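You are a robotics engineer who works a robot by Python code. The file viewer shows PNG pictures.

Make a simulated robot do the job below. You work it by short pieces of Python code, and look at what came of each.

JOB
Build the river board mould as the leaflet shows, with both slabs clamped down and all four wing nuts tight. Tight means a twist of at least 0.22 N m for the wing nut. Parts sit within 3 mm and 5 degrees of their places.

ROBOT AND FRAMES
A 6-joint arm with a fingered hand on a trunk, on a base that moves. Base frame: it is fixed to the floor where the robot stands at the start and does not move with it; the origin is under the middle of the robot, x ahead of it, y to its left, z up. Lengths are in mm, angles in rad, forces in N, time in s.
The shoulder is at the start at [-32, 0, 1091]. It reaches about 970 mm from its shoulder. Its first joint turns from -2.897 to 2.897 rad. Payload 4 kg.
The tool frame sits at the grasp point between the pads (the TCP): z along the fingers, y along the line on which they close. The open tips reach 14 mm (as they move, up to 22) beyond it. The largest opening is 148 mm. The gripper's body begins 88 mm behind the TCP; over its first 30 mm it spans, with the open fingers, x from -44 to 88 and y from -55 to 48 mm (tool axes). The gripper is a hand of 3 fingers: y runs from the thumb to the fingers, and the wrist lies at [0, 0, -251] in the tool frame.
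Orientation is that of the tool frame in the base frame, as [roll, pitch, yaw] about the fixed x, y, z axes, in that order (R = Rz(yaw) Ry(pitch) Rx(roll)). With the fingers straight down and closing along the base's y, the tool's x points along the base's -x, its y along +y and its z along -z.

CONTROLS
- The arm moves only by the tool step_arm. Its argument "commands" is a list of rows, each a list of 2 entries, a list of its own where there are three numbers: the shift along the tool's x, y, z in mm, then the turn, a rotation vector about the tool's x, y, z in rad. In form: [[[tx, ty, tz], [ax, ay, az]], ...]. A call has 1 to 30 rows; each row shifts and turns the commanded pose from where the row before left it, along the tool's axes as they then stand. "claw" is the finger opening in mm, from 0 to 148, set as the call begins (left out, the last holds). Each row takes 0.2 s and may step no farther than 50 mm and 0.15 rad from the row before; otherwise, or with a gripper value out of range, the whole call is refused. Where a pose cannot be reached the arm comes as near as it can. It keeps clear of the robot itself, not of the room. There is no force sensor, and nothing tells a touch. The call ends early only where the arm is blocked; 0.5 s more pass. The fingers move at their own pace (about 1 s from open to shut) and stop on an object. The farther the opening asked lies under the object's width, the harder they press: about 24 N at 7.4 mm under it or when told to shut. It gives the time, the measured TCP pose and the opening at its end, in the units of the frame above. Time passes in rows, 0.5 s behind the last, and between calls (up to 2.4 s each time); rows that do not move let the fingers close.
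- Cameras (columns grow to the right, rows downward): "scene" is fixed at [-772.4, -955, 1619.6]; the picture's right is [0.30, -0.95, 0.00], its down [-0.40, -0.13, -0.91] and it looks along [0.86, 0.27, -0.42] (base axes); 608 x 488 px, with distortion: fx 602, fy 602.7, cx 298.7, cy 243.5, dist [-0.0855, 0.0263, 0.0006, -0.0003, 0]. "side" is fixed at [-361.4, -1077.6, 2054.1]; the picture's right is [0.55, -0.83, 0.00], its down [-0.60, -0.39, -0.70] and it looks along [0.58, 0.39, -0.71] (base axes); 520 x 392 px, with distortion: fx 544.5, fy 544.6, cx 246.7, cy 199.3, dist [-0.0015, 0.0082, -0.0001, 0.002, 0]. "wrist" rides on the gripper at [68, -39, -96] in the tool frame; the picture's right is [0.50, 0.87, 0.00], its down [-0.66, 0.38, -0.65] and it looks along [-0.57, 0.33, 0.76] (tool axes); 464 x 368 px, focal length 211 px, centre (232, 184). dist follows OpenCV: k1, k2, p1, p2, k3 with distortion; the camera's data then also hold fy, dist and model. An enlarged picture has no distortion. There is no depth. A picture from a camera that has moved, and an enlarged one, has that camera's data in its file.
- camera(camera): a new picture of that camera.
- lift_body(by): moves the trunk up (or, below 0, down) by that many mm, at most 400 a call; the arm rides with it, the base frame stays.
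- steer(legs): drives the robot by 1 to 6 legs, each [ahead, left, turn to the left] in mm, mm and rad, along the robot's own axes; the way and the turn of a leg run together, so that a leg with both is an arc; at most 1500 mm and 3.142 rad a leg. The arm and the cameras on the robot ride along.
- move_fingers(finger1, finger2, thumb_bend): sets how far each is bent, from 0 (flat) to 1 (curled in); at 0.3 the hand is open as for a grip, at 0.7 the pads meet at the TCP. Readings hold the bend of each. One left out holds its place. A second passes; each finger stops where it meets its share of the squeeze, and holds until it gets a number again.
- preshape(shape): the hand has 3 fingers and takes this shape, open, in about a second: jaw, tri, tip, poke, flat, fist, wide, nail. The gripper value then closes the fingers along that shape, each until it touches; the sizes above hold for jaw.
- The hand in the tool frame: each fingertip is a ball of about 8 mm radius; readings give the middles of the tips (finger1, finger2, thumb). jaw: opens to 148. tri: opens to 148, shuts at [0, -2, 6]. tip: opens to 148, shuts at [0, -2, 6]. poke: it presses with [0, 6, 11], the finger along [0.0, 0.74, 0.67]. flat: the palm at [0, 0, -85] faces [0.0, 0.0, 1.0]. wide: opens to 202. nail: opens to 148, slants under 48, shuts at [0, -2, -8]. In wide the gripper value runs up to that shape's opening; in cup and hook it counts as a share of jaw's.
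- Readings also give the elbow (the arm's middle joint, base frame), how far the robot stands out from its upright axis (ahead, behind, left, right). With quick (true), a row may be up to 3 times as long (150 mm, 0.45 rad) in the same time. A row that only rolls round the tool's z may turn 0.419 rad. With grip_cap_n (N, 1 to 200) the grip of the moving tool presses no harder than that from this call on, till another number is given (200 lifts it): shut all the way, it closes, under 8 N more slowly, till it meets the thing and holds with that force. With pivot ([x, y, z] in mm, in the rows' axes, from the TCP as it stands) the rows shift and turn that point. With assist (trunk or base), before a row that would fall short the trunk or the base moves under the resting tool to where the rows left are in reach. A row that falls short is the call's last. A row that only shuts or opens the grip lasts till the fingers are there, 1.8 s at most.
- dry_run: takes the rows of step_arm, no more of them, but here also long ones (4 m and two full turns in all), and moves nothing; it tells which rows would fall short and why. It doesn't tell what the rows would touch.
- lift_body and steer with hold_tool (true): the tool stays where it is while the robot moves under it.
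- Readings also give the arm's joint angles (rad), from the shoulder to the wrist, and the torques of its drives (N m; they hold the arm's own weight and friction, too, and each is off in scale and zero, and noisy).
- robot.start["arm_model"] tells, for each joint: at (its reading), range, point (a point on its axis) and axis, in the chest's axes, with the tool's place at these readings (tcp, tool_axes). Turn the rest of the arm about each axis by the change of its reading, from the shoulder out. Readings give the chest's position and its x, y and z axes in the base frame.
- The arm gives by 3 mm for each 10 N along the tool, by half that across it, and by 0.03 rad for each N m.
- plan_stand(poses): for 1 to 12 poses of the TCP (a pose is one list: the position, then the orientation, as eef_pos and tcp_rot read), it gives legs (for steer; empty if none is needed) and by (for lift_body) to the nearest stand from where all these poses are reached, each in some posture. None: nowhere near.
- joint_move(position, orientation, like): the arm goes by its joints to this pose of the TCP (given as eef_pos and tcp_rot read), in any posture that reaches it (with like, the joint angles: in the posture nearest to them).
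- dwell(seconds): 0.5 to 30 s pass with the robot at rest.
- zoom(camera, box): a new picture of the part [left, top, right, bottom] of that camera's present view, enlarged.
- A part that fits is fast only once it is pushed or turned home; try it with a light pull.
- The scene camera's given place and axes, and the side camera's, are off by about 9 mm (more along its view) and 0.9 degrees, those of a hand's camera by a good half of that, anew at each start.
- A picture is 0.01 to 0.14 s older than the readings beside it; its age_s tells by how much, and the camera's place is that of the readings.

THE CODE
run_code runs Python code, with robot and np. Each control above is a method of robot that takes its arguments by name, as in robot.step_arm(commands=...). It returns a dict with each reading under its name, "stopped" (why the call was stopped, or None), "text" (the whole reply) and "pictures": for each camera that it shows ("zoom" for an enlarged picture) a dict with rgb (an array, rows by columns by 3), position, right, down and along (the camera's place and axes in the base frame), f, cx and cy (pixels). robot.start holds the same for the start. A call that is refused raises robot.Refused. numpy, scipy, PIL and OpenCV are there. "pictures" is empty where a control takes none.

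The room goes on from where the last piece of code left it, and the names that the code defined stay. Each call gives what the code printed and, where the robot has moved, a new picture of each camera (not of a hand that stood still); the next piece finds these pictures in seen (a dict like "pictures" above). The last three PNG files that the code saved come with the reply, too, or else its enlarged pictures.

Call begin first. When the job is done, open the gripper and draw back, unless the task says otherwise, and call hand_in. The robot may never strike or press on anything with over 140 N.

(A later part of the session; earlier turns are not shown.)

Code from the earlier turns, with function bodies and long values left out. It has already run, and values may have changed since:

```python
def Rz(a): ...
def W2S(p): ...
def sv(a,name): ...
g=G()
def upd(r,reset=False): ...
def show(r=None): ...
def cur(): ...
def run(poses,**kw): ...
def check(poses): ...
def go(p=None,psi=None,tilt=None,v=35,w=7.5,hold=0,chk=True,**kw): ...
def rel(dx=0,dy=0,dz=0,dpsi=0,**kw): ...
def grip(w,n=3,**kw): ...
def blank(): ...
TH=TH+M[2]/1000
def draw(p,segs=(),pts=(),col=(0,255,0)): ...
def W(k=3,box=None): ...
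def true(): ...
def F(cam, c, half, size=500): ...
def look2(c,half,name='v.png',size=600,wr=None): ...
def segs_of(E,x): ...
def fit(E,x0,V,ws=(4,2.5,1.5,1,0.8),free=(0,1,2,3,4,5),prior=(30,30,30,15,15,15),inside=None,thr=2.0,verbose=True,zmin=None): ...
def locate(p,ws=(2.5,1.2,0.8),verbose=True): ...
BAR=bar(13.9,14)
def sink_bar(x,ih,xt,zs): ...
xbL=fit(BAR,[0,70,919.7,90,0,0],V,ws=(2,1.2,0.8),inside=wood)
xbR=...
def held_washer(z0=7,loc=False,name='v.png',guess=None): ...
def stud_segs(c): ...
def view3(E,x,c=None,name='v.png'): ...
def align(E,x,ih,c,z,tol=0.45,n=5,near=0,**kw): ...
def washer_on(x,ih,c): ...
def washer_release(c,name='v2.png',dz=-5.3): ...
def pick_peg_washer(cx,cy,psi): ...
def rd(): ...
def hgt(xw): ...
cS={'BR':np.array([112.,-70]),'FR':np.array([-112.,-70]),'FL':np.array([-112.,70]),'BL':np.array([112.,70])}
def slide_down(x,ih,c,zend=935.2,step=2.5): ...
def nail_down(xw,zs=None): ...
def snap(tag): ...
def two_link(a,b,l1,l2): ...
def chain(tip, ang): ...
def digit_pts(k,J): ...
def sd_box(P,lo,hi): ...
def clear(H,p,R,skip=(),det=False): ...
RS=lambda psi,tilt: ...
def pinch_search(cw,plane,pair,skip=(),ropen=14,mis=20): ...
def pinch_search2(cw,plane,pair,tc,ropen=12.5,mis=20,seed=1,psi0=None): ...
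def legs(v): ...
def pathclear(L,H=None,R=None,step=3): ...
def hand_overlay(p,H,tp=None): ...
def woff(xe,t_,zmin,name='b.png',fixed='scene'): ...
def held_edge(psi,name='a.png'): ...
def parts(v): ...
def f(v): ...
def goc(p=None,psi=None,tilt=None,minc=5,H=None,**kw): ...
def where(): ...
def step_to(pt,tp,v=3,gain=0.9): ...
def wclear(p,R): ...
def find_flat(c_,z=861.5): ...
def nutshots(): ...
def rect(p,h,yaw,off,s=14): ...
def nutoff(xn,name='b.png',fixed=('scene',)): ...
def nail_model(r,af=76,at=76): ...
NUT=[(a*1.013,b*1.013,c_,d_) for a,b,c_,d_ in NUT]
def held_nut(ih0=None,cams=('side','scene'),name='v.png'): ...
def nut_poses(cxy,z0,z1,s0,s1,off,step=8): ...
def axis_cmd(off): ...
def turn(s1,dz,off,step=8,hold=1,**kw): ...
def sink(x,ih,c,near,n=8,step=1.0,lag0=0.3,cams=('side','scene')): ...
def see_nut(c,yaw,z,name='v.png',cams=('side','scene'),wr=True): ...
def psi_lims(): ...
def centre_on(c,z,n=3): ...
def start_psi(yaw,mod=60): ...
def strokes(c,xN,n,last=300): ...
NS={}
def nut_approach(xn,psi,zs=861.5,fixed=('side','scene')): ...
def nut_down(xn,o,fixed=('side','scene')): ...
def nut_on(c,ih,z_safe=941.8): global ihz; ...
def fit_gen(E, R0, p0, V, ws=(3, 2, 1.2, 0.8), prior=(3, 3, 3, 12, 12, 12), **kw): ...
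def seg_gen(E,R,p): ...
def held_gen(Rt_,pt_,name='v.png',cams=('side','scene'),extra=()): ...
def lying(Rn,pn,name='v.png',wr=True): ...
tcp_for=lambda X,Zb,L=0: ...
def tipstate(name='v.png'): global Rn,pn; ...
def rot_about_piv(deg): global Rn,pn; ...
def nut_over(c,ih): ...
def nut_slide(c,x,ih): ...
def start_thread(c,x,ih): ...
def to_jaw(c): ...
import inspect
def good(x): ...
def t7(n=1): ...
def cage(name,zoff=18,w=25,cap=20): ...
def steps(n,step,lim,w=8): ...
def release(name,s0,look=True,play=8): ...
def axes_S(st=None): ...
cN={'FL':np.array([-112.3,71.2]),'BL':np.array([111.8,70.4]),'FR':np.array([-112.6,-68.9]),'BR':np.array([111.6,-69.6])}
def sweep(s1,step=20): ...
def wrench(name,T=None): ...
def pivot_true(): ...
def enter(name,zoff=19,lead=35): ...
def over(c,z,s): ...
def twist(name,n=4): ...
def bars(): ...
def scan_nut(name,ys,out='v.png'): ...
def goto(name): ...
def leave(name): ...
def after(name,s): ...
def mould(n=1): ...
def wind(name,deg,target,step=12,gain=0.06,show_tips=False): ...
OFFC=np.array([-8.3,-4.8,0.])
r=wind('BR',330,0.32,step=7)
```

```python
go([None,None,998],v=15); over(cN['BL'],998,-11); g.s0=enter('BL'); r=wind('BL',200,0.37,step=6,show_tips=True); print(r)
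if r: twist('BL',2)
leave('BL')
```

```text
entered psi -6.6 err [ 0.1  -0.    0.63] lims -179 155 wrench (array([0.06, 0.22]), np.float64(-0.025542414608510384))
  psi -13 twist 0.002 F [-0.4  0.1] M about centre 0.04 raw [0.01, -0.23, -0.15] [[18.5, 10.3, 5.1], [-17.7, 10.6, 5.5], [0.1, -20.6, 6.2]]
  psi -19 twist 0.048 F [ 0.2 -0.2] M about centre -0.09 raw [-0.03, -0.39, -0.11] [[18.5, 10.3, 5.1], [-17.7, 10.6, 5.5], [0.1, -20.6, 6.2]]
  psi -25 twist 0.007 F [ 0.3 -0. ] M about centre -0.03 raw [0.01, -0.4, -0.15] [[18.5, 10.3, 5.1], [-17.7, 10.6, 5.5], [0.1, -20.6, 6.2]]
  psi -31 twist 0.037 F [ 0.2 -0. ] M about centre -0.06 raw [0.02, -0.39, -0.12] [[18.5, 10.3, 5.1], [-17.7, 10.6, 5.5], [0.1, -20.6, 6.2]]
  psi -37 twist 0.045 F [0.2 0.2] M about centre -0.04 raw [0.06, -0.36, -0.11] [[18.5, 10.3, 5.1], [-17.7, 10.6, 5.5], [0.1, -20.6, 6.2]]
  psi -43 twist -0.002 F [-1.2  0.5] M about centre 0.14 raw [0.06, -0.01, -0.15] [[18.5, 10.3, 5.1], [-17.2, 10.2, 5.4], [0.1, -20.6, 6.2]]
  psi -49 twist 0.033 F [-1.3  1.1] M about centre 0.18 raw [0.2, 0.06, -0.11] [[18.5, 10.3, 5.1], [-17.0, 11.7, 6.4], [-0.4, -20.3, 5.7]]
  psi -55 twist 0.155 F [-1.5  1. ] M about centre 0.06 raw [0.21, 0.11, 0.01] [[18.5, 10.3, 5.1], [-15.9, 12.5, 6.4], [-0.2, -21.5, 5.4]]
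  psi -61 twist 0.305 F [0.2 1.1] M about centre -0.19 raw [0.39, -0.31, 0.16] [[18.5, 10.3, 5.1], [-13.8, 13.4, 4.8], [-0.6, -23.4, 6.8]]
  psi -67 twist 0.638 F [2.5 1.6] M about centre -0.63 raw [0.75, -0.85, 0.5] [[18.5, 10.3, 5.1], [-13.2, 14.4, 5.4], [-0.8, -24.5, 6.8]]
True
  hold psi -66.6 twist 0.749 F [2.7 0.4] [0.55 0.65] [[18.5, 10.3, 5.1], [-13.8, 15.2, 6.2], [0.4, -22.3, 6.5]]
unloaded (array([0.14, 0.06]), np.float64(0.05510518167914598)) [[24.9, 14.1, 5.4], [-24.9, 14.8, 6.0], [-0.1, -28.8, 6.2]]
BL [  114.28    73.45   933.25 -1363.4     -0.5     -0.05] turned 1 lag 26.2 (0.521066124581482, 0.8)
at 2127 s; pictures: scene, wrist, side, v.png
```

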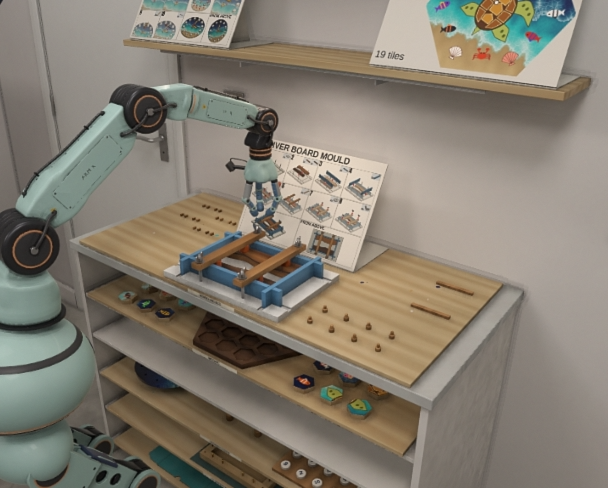

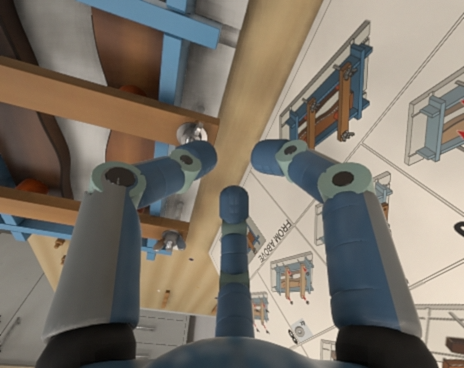

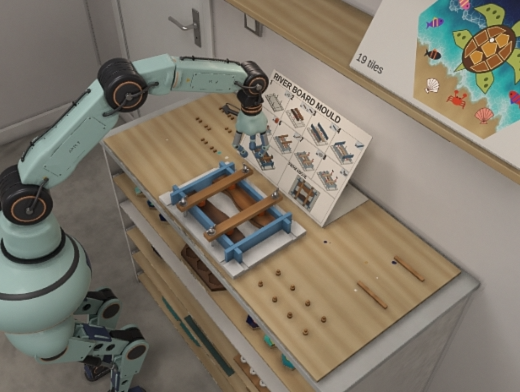

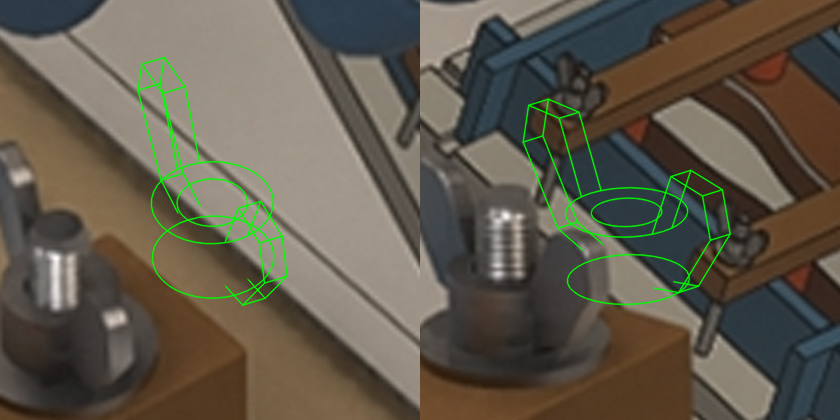

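```python
go([None,None,1010],v=12); over([40,230],1030,-11)
look2([-15,0,900],250,'v.png',900)
```

```text
at 2130 s; pictures: scene, wrist, side, v.png
```

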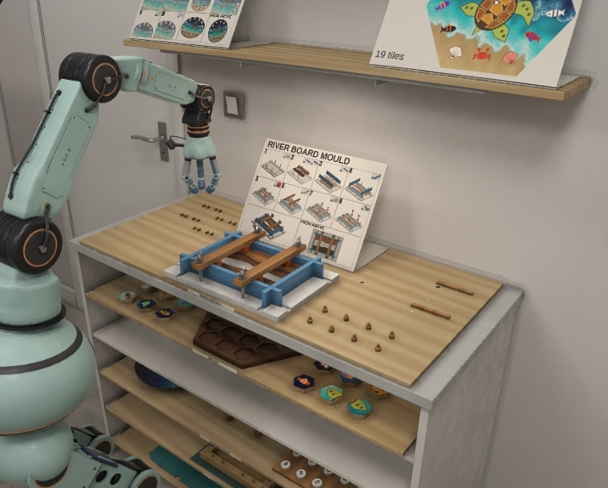

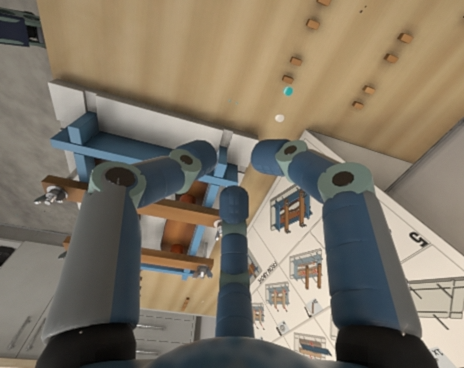

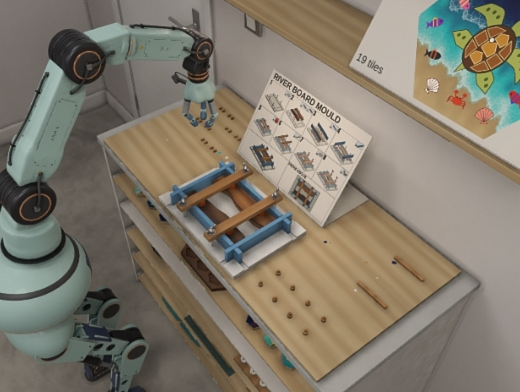

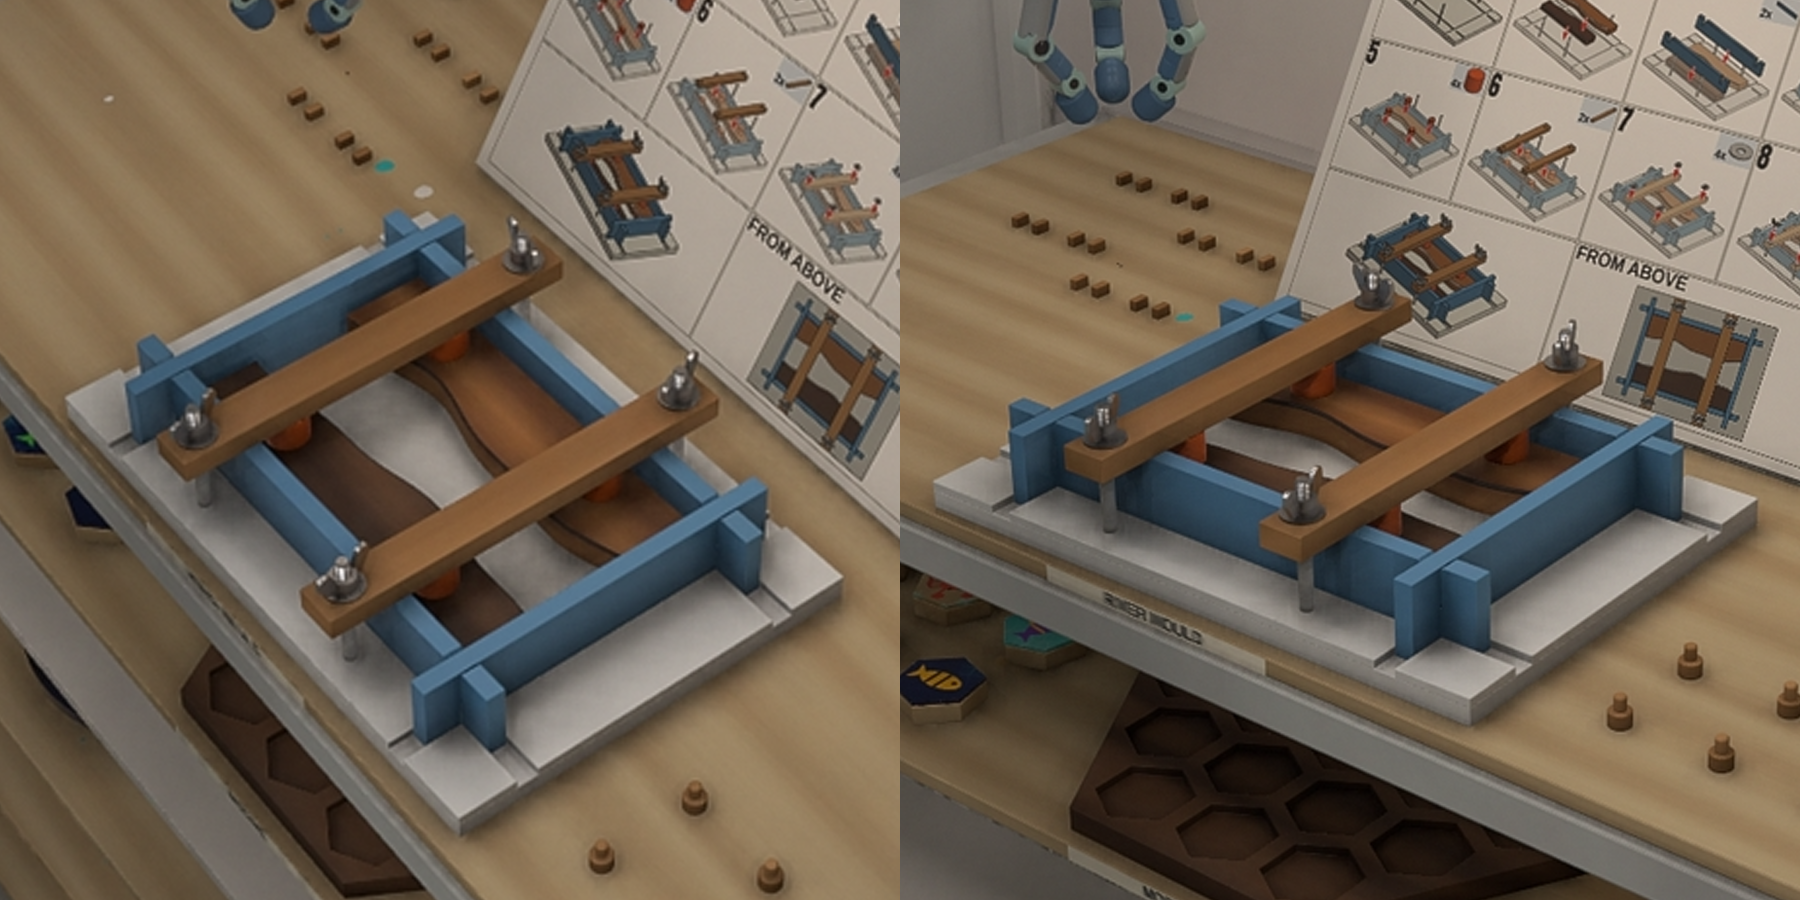

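```python
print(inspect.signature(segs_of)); print(type(BAR),len(BAR)); 
def bar_scan(xb0,shifts):
    V=[F(k,[-15,xb0[1],926],160,900) for k in('side','scene')]; res=[]
    for d in shifts:
        x0=xb0.copy(); x0[:2]+=d[:2]; x0[3]+=d[2]
        xb=fit(BAR,x0,V,ws=(6,4,3,2,1.2,0.8),prior=(5,5,0.5,3,0.5,0.5),verbose=False); res.append((g.q[1]-0.3*g.q[0],g.q,xb))
    _,q,xb=max(res,key=lambda t:t[0]); print(xb,'change',xb-xb0,q); return xb,np.hstack([draw(p,segs_of(BAR,xb)) for p in V])
sh=[(dx,dy,da) for dx in(-28,-22,-16) for dy in(-4,2,8) for da in(0,2)]
bL,im1=bar_scan(xbL,sh); bR,im2=bar_scan(xbR,sh); sv(im1,'a.png'); sv(im2,'b.png')
upd(robot.dwell(seconds=4))
_=bar_scan(bL,[(0,0,0)]); _=bar_scan(bR,[(0,0,0)])
```

```text
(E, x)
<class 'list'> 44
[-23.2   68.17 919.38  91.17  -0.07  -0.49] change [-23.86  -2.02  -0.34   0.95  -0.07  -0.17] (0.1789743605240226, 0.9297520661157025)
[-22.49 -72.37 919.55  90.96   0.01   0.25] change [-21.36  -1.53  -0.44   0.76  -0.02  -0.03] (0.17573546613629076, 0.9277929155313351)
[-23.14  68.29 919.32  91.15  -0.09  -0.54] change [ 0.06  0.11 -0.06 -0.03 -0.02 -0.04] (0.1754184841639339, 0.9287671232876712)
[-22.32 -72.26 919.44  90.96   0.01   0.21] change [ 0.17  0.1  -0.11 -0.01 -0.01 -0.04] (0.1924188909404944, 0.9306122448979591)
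at 2134 s; pictures: scene, wrist, side, a.png, b.png
```

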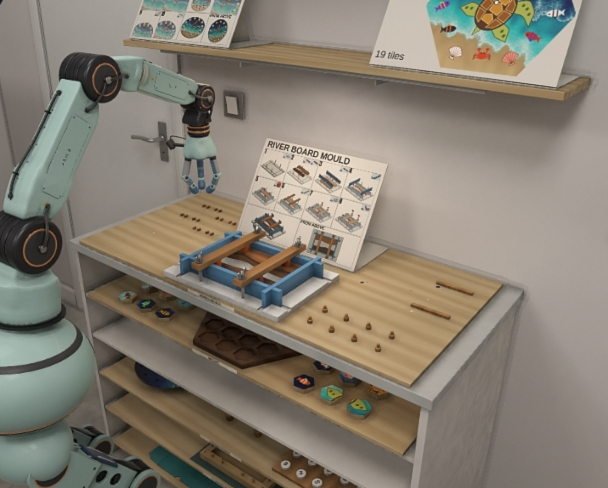

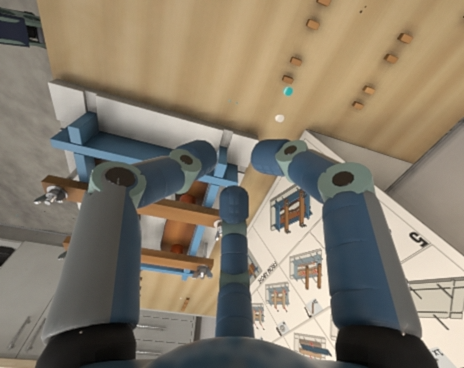

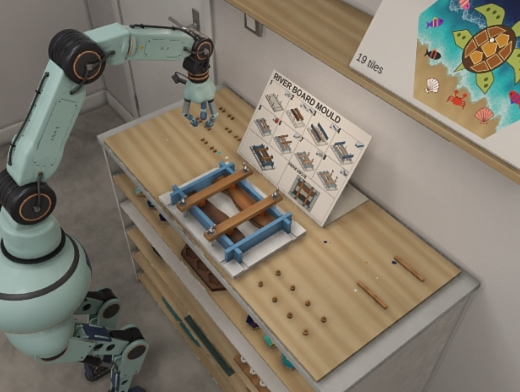

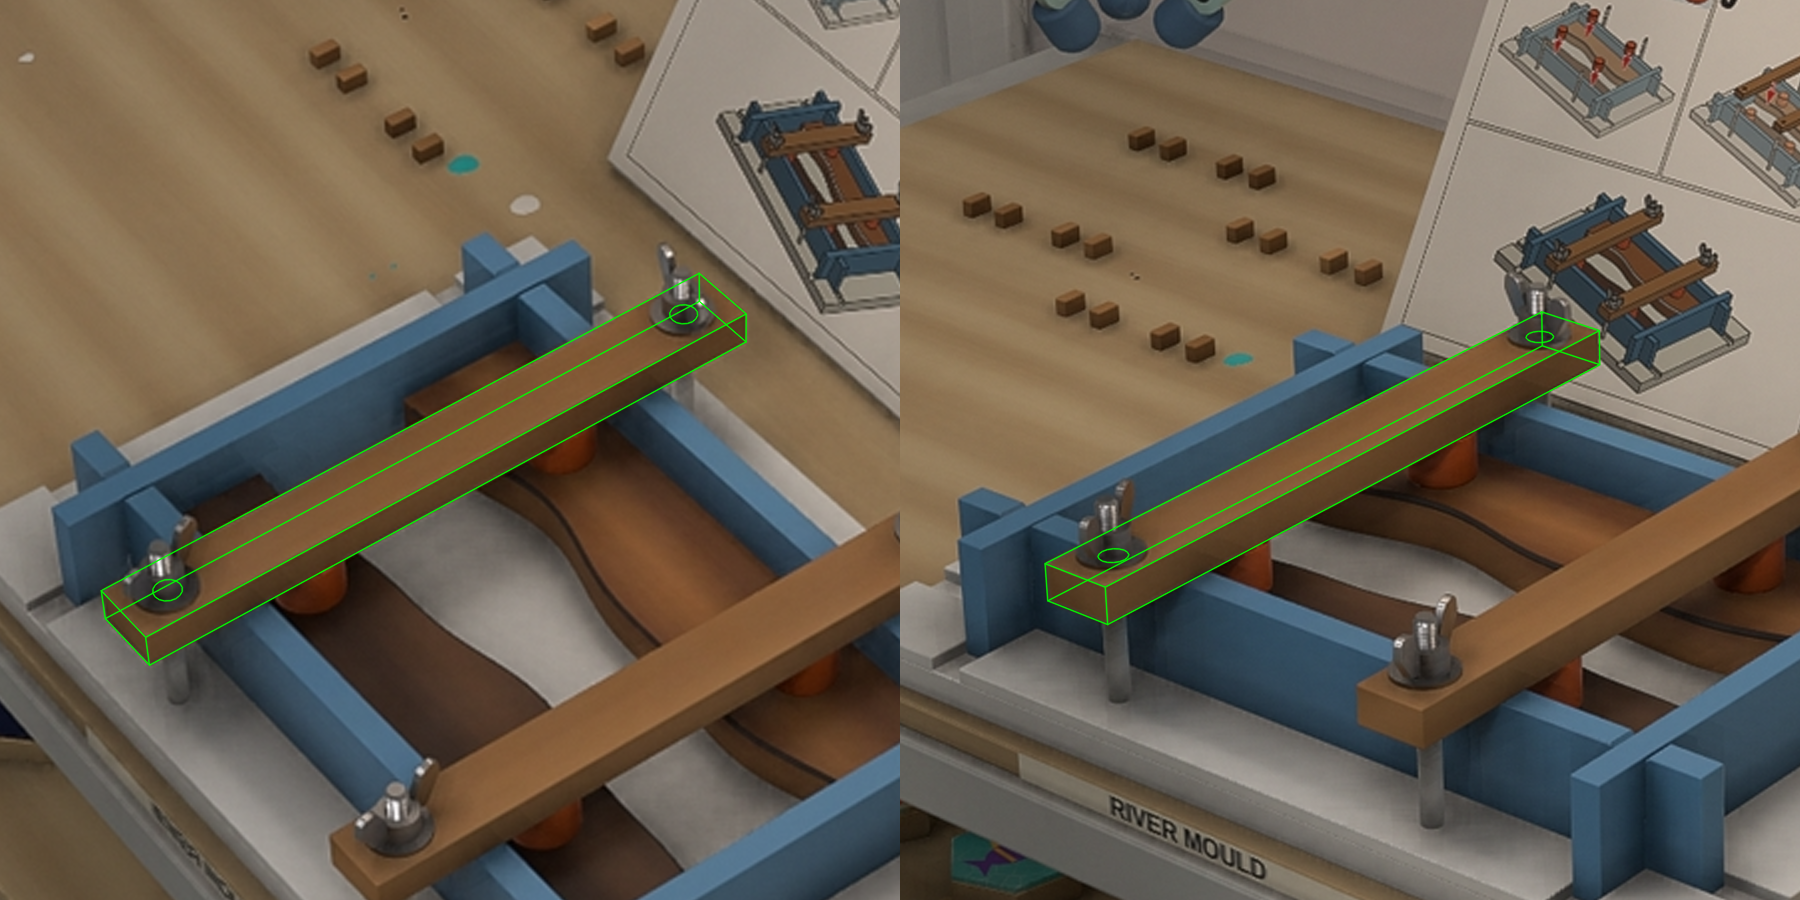

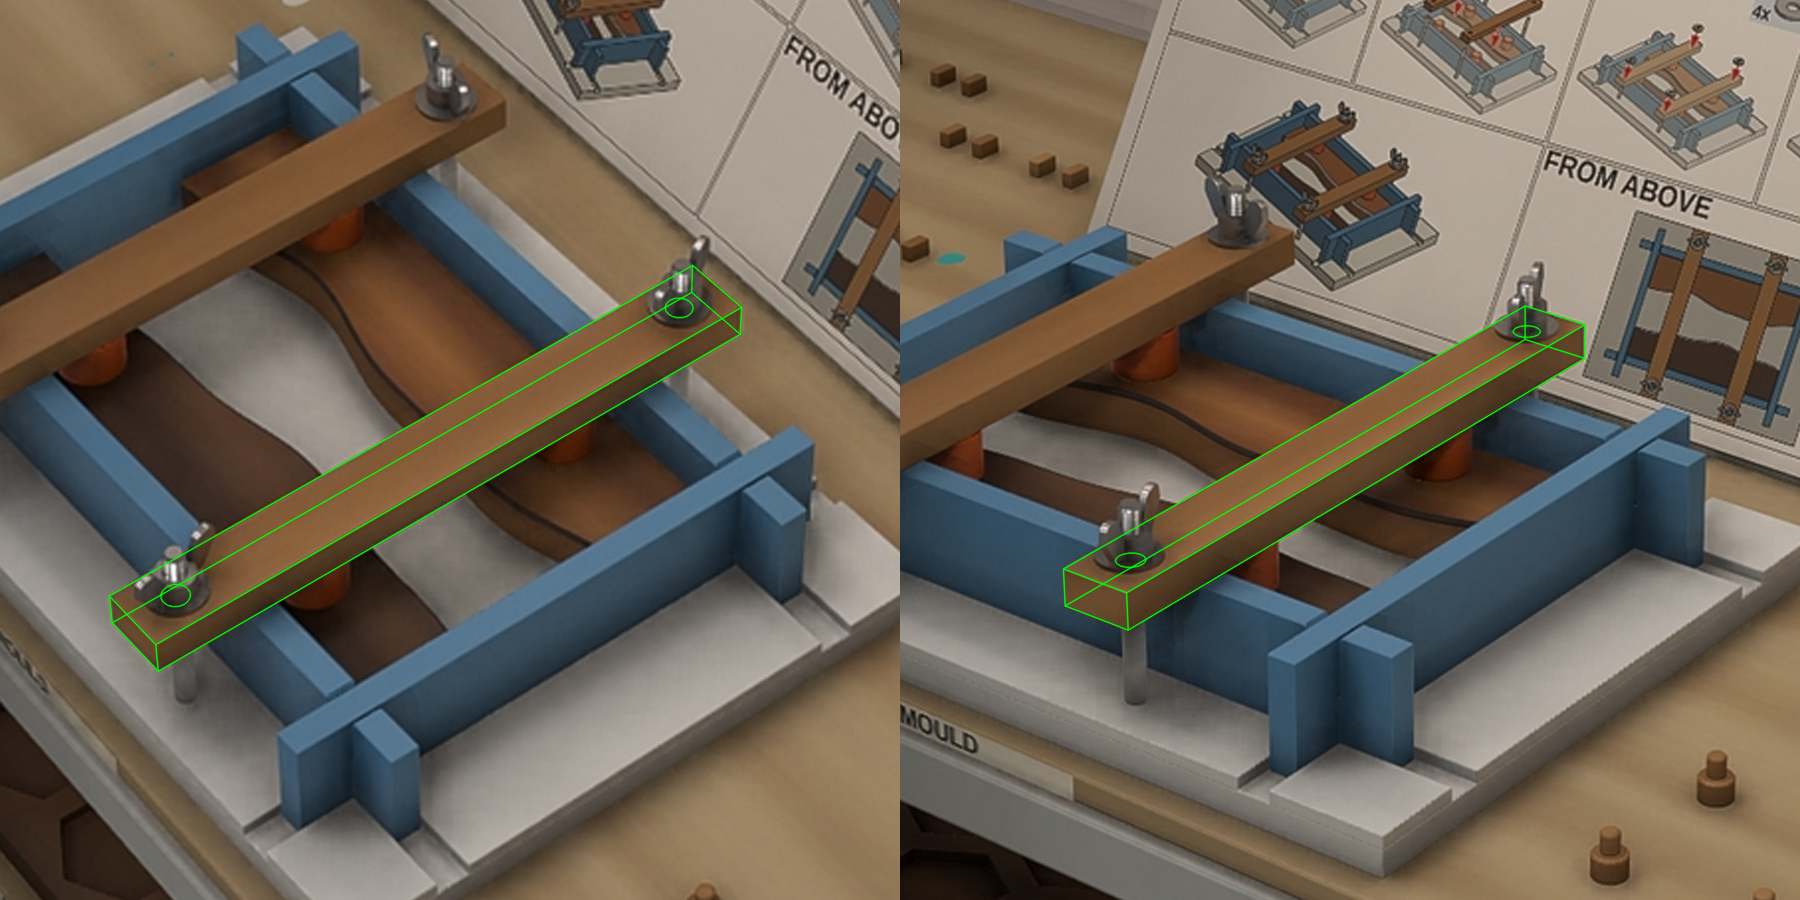

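```python
a=np.radians(0.85); R2=np.array([[np.cos(a),-np.sin(a)],[np.sin(a),np.cos(a)]])
NS['BL']=np.array([0,0,935.3,-1364.6,0,0.])
for nm in cN: cN[nm]=R2@cS[nm]+[-22.7,-1.8]; NS[nm][3]+=1.3
mould()
sv(np.vstack([np.hstack([draw(F(k,[*cN[nm],944],26,400),segs_of(NUT,NS[nm])) for nm in('FL','BL','FR','BR')]) for k in('side','scene')]),'a.png')
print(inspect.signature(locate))
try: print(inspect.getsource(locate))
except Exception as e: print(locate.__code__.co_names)
go([None,None,1010],v=15); over(cN['FL'],1005,-11); over(cN['FL'],985,-11)
wl=locate(W(2)); print(W2S(wl['tp']),true()[0])
```

```text
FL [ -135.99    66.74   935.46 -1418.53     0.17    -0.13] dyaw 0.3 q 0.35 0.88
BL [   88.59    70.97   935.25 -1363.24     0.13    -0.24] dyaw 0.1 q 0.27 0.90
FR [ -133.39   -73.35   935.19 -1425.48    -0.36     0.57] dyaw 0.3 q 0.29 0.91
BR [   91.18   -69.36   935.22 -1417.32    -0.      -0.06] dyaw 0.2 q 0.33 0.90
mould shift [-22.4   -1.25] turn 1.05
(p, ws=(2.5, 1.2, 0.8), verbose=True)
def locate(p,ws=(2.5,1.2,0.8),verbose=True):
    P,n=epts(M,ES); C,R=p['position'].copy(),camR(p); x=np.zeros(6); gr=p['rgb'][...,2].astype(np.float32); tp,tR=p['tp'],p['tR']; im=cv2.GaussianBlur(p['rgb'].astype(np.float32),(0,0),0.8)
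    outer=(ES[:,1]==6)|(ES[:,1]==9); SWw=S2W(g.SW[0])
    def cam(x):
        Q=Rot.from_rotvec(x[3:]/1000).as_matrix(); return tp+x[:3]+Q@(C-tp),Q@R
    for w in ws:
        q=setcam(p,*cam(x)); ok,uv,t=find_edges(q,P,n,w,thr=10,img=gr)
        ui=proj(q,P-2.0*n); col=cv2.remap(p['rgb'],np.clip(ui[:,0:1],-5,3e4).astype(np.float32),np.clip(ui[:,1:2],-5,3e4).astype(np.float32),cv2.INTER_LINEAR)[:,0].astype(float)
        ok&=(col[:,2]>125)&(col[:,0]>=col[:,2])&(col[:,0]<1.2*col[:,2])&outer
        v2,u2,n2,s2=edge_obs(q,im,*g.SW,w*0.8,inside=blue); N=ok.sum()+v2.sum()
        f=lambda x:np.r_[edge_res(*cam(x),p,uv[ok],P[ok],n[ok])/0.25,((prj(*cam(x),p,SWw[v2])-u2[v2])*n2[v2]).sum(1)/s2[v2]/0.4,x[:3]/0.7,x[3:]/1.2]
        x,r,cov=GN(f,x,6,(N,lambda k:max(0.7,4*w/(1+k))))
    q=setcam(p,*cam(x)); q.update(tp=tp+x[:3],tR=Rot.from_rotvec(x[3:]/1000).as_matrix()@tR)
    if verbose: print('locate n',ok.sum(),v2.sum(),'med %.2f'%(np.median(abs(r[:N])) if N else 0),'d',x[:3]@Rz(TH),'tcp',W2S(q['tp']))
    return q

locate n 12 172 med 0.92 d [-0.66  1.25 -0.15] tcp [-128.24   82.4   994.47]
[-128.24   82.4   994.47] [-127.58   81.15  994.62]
at 2137 s; pictures: scene, wrist, side, a.png
```

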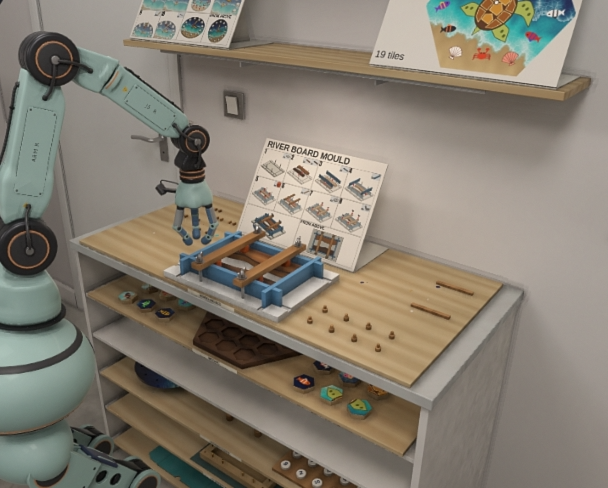

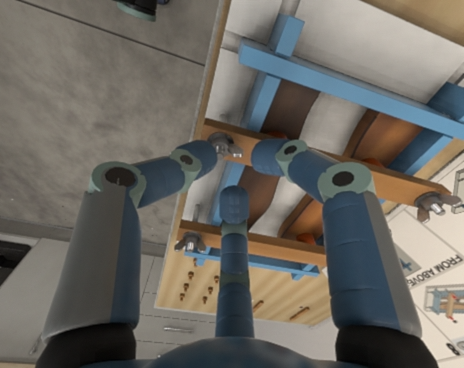

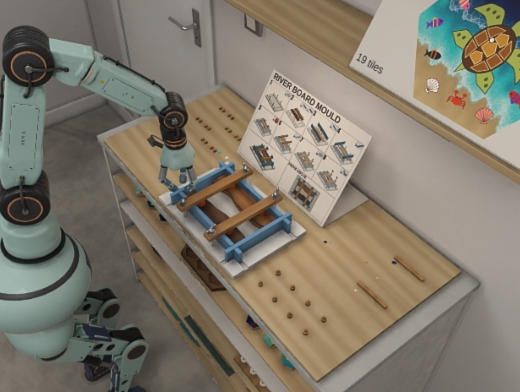

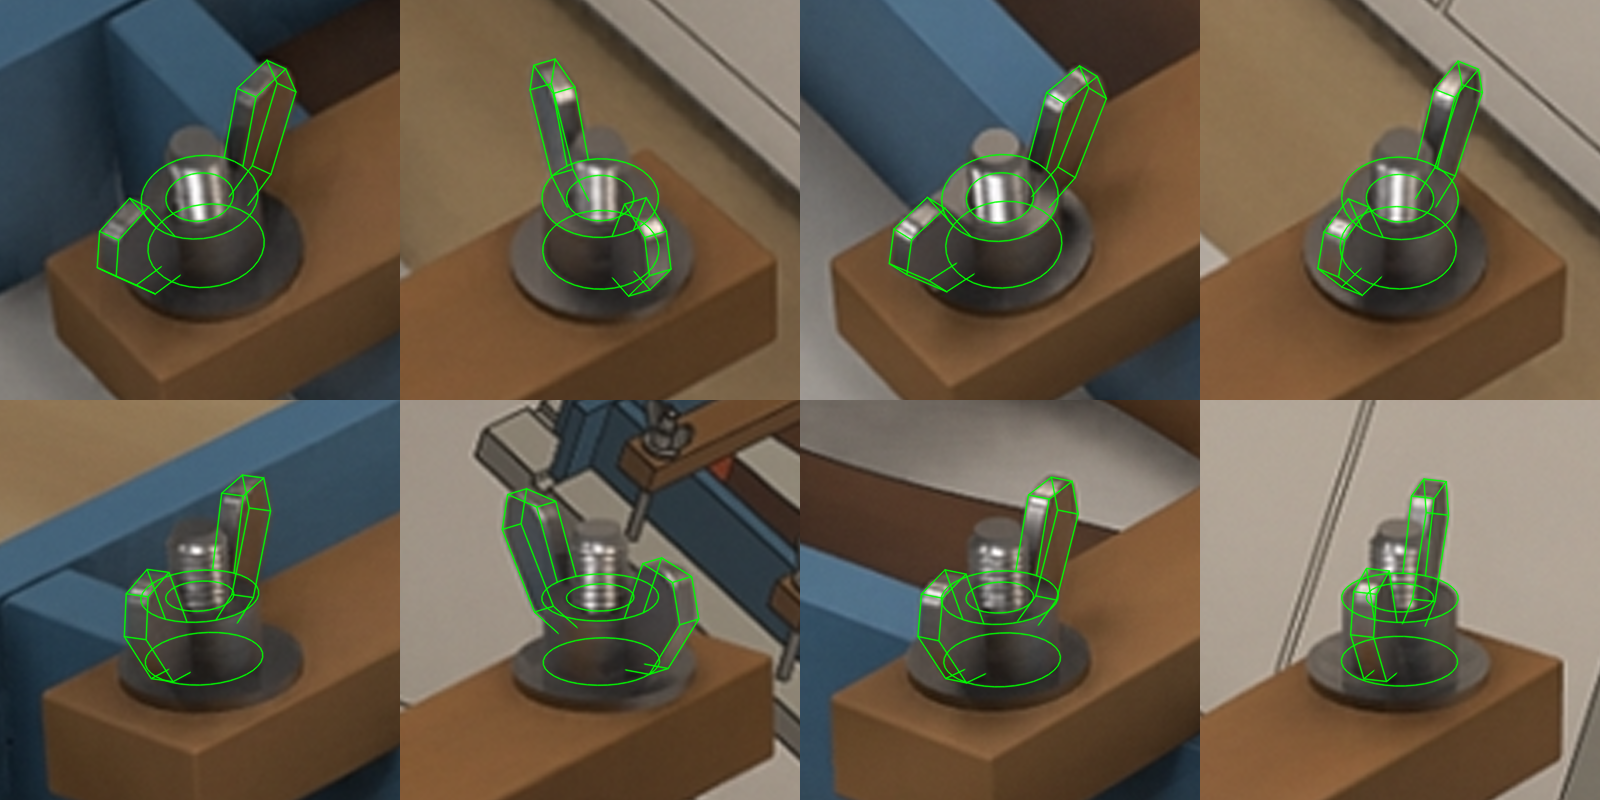

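```python
show(); upd(robot.dwell(seconds=0.5),True); show()
def pivot_true(): return true()[0]+Rz(TH).T@g.R@OFFC
def side_defl():
    t=np.array(g.st['fingertips'][1][:2]); return float(t@np.array([0.5,0.866]))
def leave(name):
    s=cur()[1]
    for k in range(6):
        turn(cur()[1]+4,0,OFFC,step=4,hold=0); Fh,Tq=wrench(name); print('   back psi %.0f twist %.2f'%(cur()[1],Tq),'F',Fh.round(1),'defl %.1f'%side_defl(),g.st['fingertips'])
        if side_defl()<0.8 and k>=1: break
    turn(cur()[1]+3,0,OFFC,step=3,hold=1,claw=40); turn(max(cur()[1]+4,s+28),0,OFFC,step=6,hold=0); print('unloaded',wrench(name),g.st['fingertips']); rel(dz=28,v=8); grip(25,2)
    upd(robot.dwell(seconds=0.5),True); over(cN[name],992,-11); mould()
g.s0=enter('FL',lead=28); look2([*cN['FL'],950],35,'v.png',500,wr=[172,120,292,240])
```

```text
t 2137.4 S [-127.43   80.64  994.5 ] psi -11.7 tilt [0.04 0.05] dcmd [2.27 6.67 9.5 ] w 25.1 stop None
   q [0.335, 0.047, 0.0, 2.094, 0.07, 0.846, -0.175] tau [0.71, -12.98, -0.45, -4.96, 0.05, -0.35, -0.13] tips [[17.3, 10.9, 6.0], [-17.8, 10.9, 6.5], [0.2, -19.1, 6.1]]
t 2137.9 S [-127.17   80.52  994.5 ] psi -11.7 tilt [0.04 0.05] dcmd [0. 0. 0.] w 25.1 stop None
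   q [0.335, 0.047, 0.0, 2.096, 0.07, 0.846, -0.175] tau [0.44, -12.85, -0.34, -5.3, 0.0, -0.31, -0.14] tips [[17.3, 10.9, 6.0], [-17.8, 10.9, 6.5], [0.2, -19.1, 6.1]]
entered psi 112.5 err [-0.05 -0.3   0.53] lims -192 142 wrench (array([-0.05, -0.36]), np.float64(0.024559393639637706))
at 2145 s; pictures: scene, wrist, side, v.png
```

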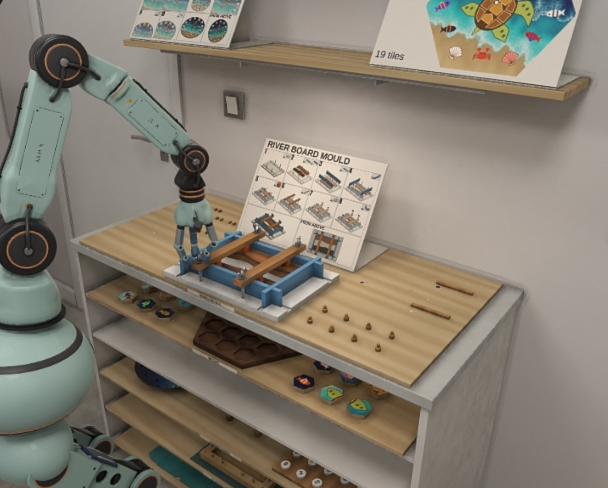

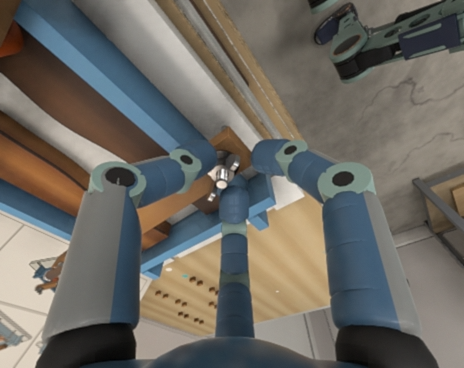

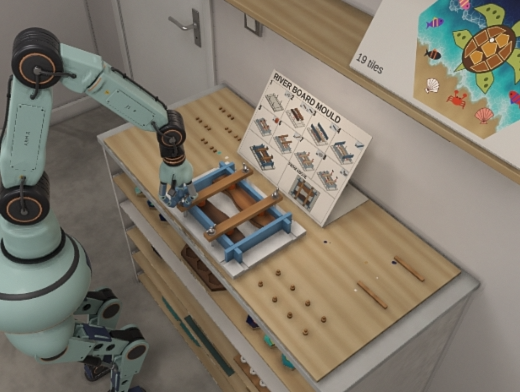

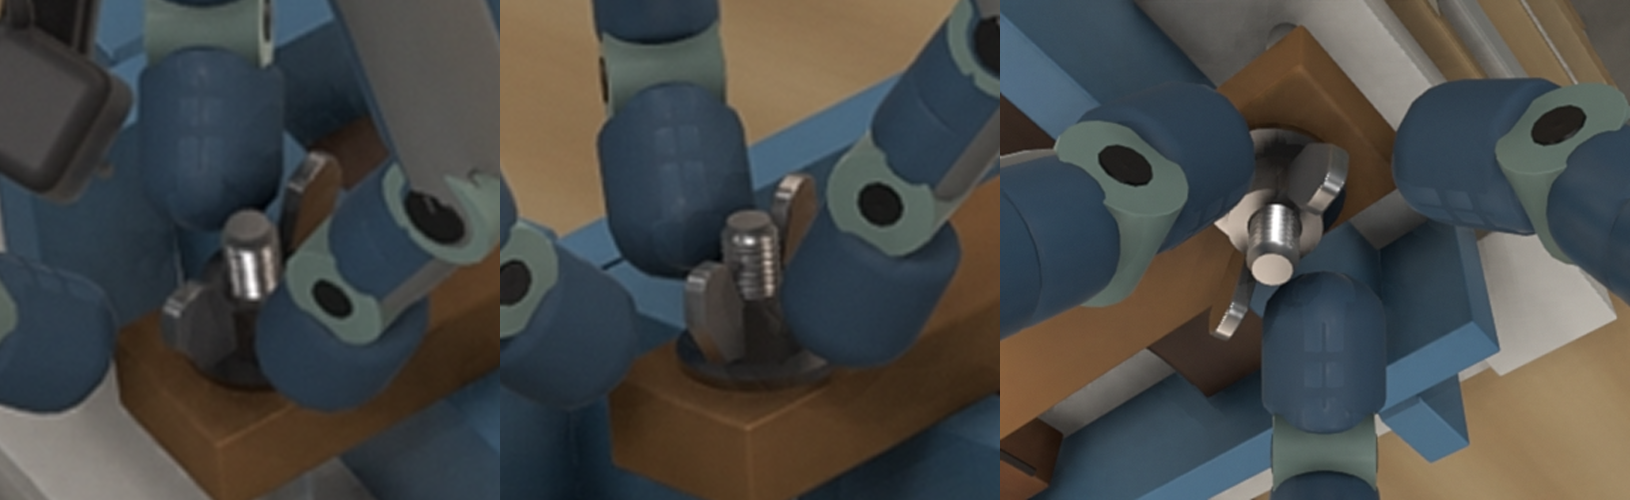

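```python
turn(cur()[1]-22,0,OFFC,step=6,hold=0)
r=wind('FL',90,0.42,step=4,show_tips=True); print(r); leave('FL'); blank()
```

```text
psi 86 twist 0.022 F [-0.4 -0.5] M about centre 0.06 raw [-0.06, -0.29, -0.12] [[17.3, 10.9, 6.0], [-17.8, 10.9, 6.5], [0.2, -19.1, 6.1]]
  psi 82 twist -0.004 F [-0.3  0. ] M about centre 0.02 raw [0.0, -0.25, -0.15] [[17.3, 10.9, 6.0], [-17.8, 10.9, 6.5], [0.2, -19.1, 6.1]]
  psi 78 twist 0.007 F [ 0.5 -0.6] M about centre 0.03 raw [-0.04, -0.5, -0.14] [[17.3, 10.9, 6.0], [-17.6, 10.9, 5.7], [-1.1, -21.7, 6.8]]
  psi 74 twist 0.090 F [ 0.3 -1.5] M about centre 0.06 raw [-0.12, -0.56, -0.05] [[17.3, 10.9, 6.0], [-17.6, 10.9, 5.7], [-1.1, -21.7, 6.8]]
  psi 70 twist 0.178 F [-0.3 -1.3] M about centre -0.01 raw [-0.07, -0.39, 0.04] [[17.3, 10.9, 6.0], [-14.9, 11.2, 5.7], [-0.4, -21.7, 6.5]]
  psi 66 twist 0.248 F [ 0.3 -0.3] M about centre -0.23 raw [0.17, -0.42, 0.1] [[17.3, 10.9, 6.0], [-15.5, 11.3, 5.9], [0.3, -23.3, 6.1]]
  psi 62 twist 0.375 F [-1.4 -0.3] M about centre -0.24 raw [0.16, -0.02, 0.24] [[17.3, 10.9, 6.0], [-14.2, 11.9, 4.7], [0.2, -23.1, 7.4]]
  psi 58 twist 0.395 F [0.6 0.4] M about centre -0.48 raw [0.41, -0.43, 0.24] [[17.3, 10.9, 6.0], [-16.3, 11.7, 6.0], [0.3, -21.7, 7.1]]
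  psi 54 twist 0.401 F [ 1.4 -2.3] M about centre -0.24 raw [0.05, -0.89, 0.25] [[17.3, 10.9, 6.0], [-16.9, 11.1, 5.6], [0.1, -20.3, 6.2]]
  psi 50 twist 0.505 F [-0.  -0.8] M about centre -0.42 raw [0.28, -0.39, 0.36] [[17.3, 10.9, 6.0], [-18.4, 11.4, 5.9], [0.1, -20.3, 6.2]]
True
   back psi 54 twist 0.38 F [ 0.6 -2.8] defl -1.7 [[17.3, 10.9, 6.0], [-20.8, 10.0, 7.2], [0.2, -20.0, 4.6]]
   back psi 58 twist 0.37 F [-0.  -2.7] defl -2.5 [[17.3, 10.9, 6.0], [-20.8, 9.1, 7.5], [-0.4, -18.2, 5.6]]
unloaded (array([-0.13, -0.54]), np.float64(0.05337553105106109)) [[23.7, 13.6, 6.6], [-23.9, 14.6, 6.4], [-0.2, -27.9, 5.1]]
FL [ -135.87    66.77   935.54 -1419.58     0.47    -0.1 ] dyaw -1.1 q 0.42 0.83
BL [   88.6     70.85   935.32 -1362.72     0.01    -0.15] dyaw 0.5 q 0.27 0.90
FR [ -133.34   -73.38   935.24 -1425.53    -0.33     0.31] dyaw -0.0 q 0.28 0.90
BR [   91.23   -69.41   935.28 -1417.19    -0.35    -0.6 ] dyaw 0.1 q 0.32 0.90
mould shift [-22.34  -1.29] turn 1.03
at 2162 s; pictures: scene, wrist, side
```

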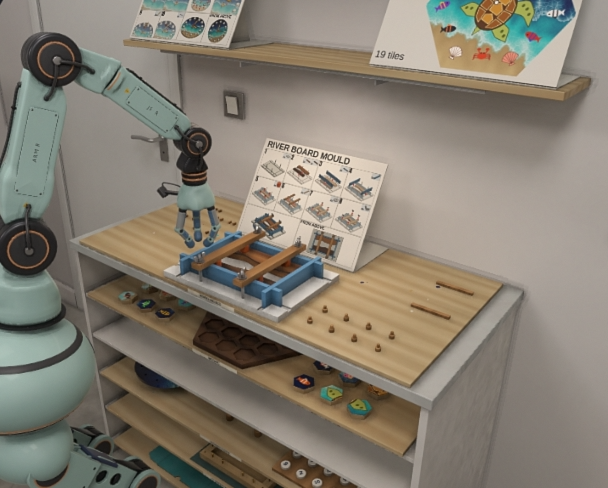

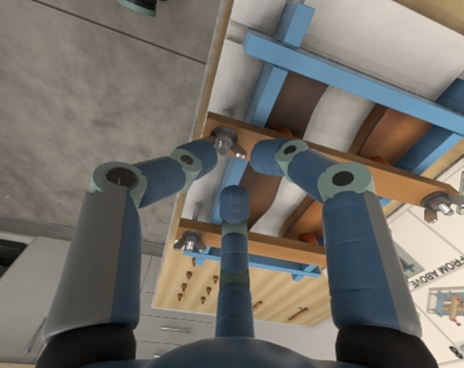

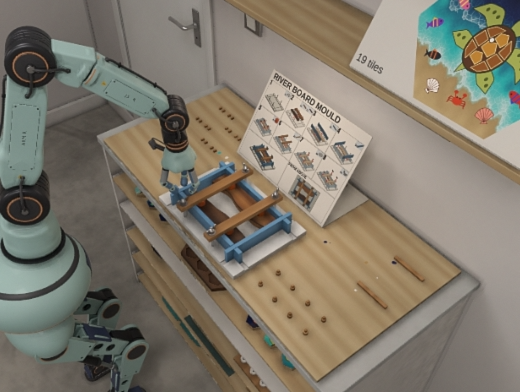

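```python
res,V=scan_nut('FL',[-1418,-1426,-1434,-1442,-1450])
xx=max(res,key=lambda t:t[0]-0.3*t[1])[2]; sv(np.vstack([np.hstack([draw(p,segs_of(NUT,xx)) for p in V]),np.hstack([p['rgb'] for p in V])]),'v.png'); print(xx)
```

```text
(0.8333333333333334, 0.44129432334533675, array([ -135.89,    66.67,   935.72, -1418.35,     0.46,    -0.82]))
(0.8253275109170306, 0.41015051790361207, array([ -135.74,    66.76,   935.45, -1428.47,    -0.2 ,    -0.43]))
(0.8846153846153846, 0.34261850199872224, array([ -135.81,    66.74,   935.45, -1438.12,    -0.14,    -0.34]))
(0.875, 0.3757798522953796, array([ -135.78,    66.8 ,   935.38, -1438.1 ,    -0.12,    -0.25]))
(0.8427947598253275, 0.42671196865794364, array([ -135.88,    66.71,   935.51, -1448.43,    -0.1 ,     0.8 ]))
[ -135.81    66.74   935.45 -1438.12    -0.14    -0.34]
at 2162 s; pictures: v.png
```

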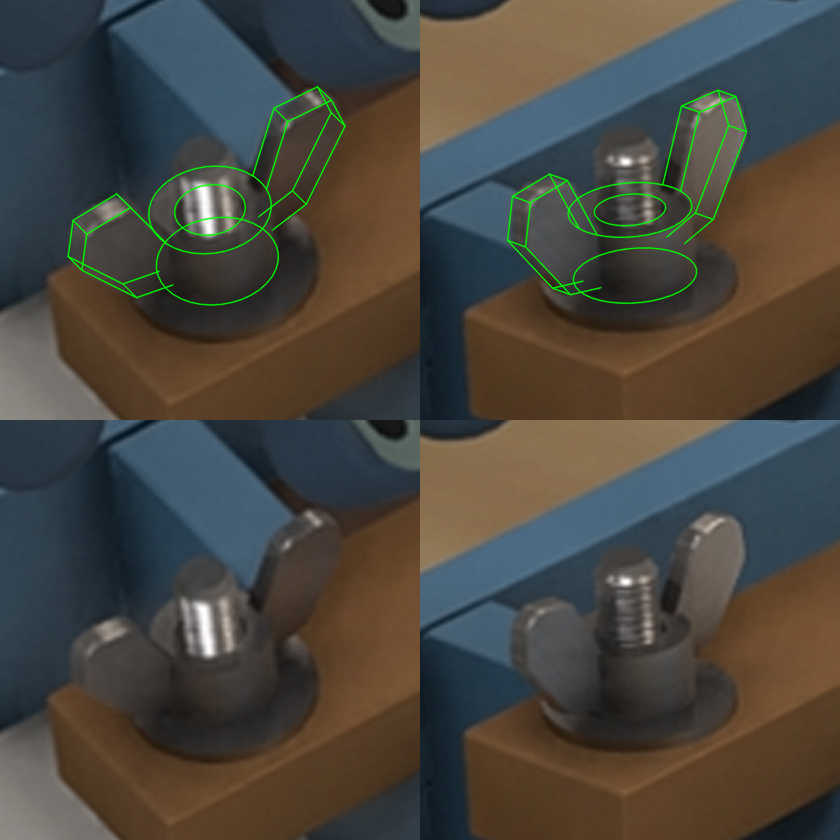

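```python
NS['FL']=xx
go([None,None,998],v=15); over(cN['BL'],998,-11); grip(25,1,grip_cap_n=30); g.s0=enter('BL',lead=50)
def unwind(name,s1,step,lim=0.5):
    while cur()[1]<s1-0.5:
        turn(min(s1,cur()[1]+step),0,OFFC,step=6,hold=0); Fh,Tq=wrench(name); print('  psi %.0f twist %.3f'%(cur()[1],Tq),'F',Fh.round(1),'raw',g.st['joint torques'][4:],g.st['fingertips'])
        if Tq<-lim or np.hypot(*Fh)>6: return True
    return False
unwind('BL',66,12); unwind('BL',92,4); look2([*cN['BL'],950],35,'v.png',500,wr=[172,120,292,240])
```

```text
entered psi 10.3 err [-0.15  0.66 -0.83] lims -180 154 wrench (array([ 0.12, -0.56]), np.float64(0.06821021314122633))
  psi 22 twist 0.061 F [-0.5 -0.1] raw [-0.02, -0.21, -0.09] [[17.1, 9.9, 6.1], [-16.6, 10.0, 6.0], [0.2, -20.0, 5.5]]
  psi 34 twist 0.054 F [-0.2 -0.3] raw [-0.04, -0.3, -0.1] [[17.1, 9.9, 6.1], [-16.6, 10.0, 6.0], [0.2, -20.0, 5.5]]
  psi 46 twist 0.050 F [-0.5 -0.4] raw [-0.08, -0.22, -0.1] [[17.1, 9.9, 6.1], [-16.6, 10.0, 6.0], [0.2, -20.0, 5.5]]
  psi 58 twist 0.040 F [-0.5 -0.2] raw [-0.04, -0.21, -0.11] [[17.1, 9.9, 6.1], [-16.6, 10.0, 6.0], [0.2, -20.0, 5.5]]
  psi 66 twist 0.044 F [ 0.1 -0.3] raw [-0.05, -0.36, -0.11] [[17.1, 9.9, 6.1], [-16.6, 10.0, 6.0], [0.2, -20.0, 5.5]]
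  psi 70 twist 0.054 F [ 0.1 -0.3] raw [-0.04, -0.38, -0.1] [[17.1, 9.9, 6.1], [-16.6, 10.0, 6.0], [0.2, -20.0, 5.5]]
  psi 74 twist 0.028 F [ 0.7 -0.3] raw [-0.03, -0.51, -0.13] [[17.1, 9.9, 6.1], [-16.6, 10.0, 6.0], [0.2, -20.0, 5.5]]
  psi 78 twist -0.055 F [ 1.7 -0.1] raw [0.03, -0.75, -0.22] [[17.1, 9.9, 6.1], [-18.1, 10.4, 5.7], [0.0, -21.2, 5.4]]
  psi 82 twist -0.091 F [ 3.6 -1. ] raw [-0.08, -1.29, -0.26] [[17.1, 9.9, 6.1], [-19.4, 10.4, 6.4], [0.1, -19.2, 6.1]]
  psi 86 twist -0.079 F [ 4.9 -1.3] raw [-0.08, -1.64, -0.25] [[17.1, 9.9, 6.1], [-19.6, 10.1, 6.3], [-0.8, -19.8, 5.7]]
  psi 90 twist -0.125 F [ 4.2 -1.3] raw [-0.13, -1.45, -0.29] [[17.1, 9.9, 6.1], [-19.3, 10.1, 5.9], [-0.5, -19.1, 6.3]]
  psi 92 twist -0.172 F [ 2.9 -1.3] raw [-0.21, -1.13, -0.33] [[17.1, 9.9, 6.1], [-19.3, 10.1, 5.9], [-0.5, -19.1, 6.3]]
at 2178 s; pictures: scene, wrist, side, v.png
```

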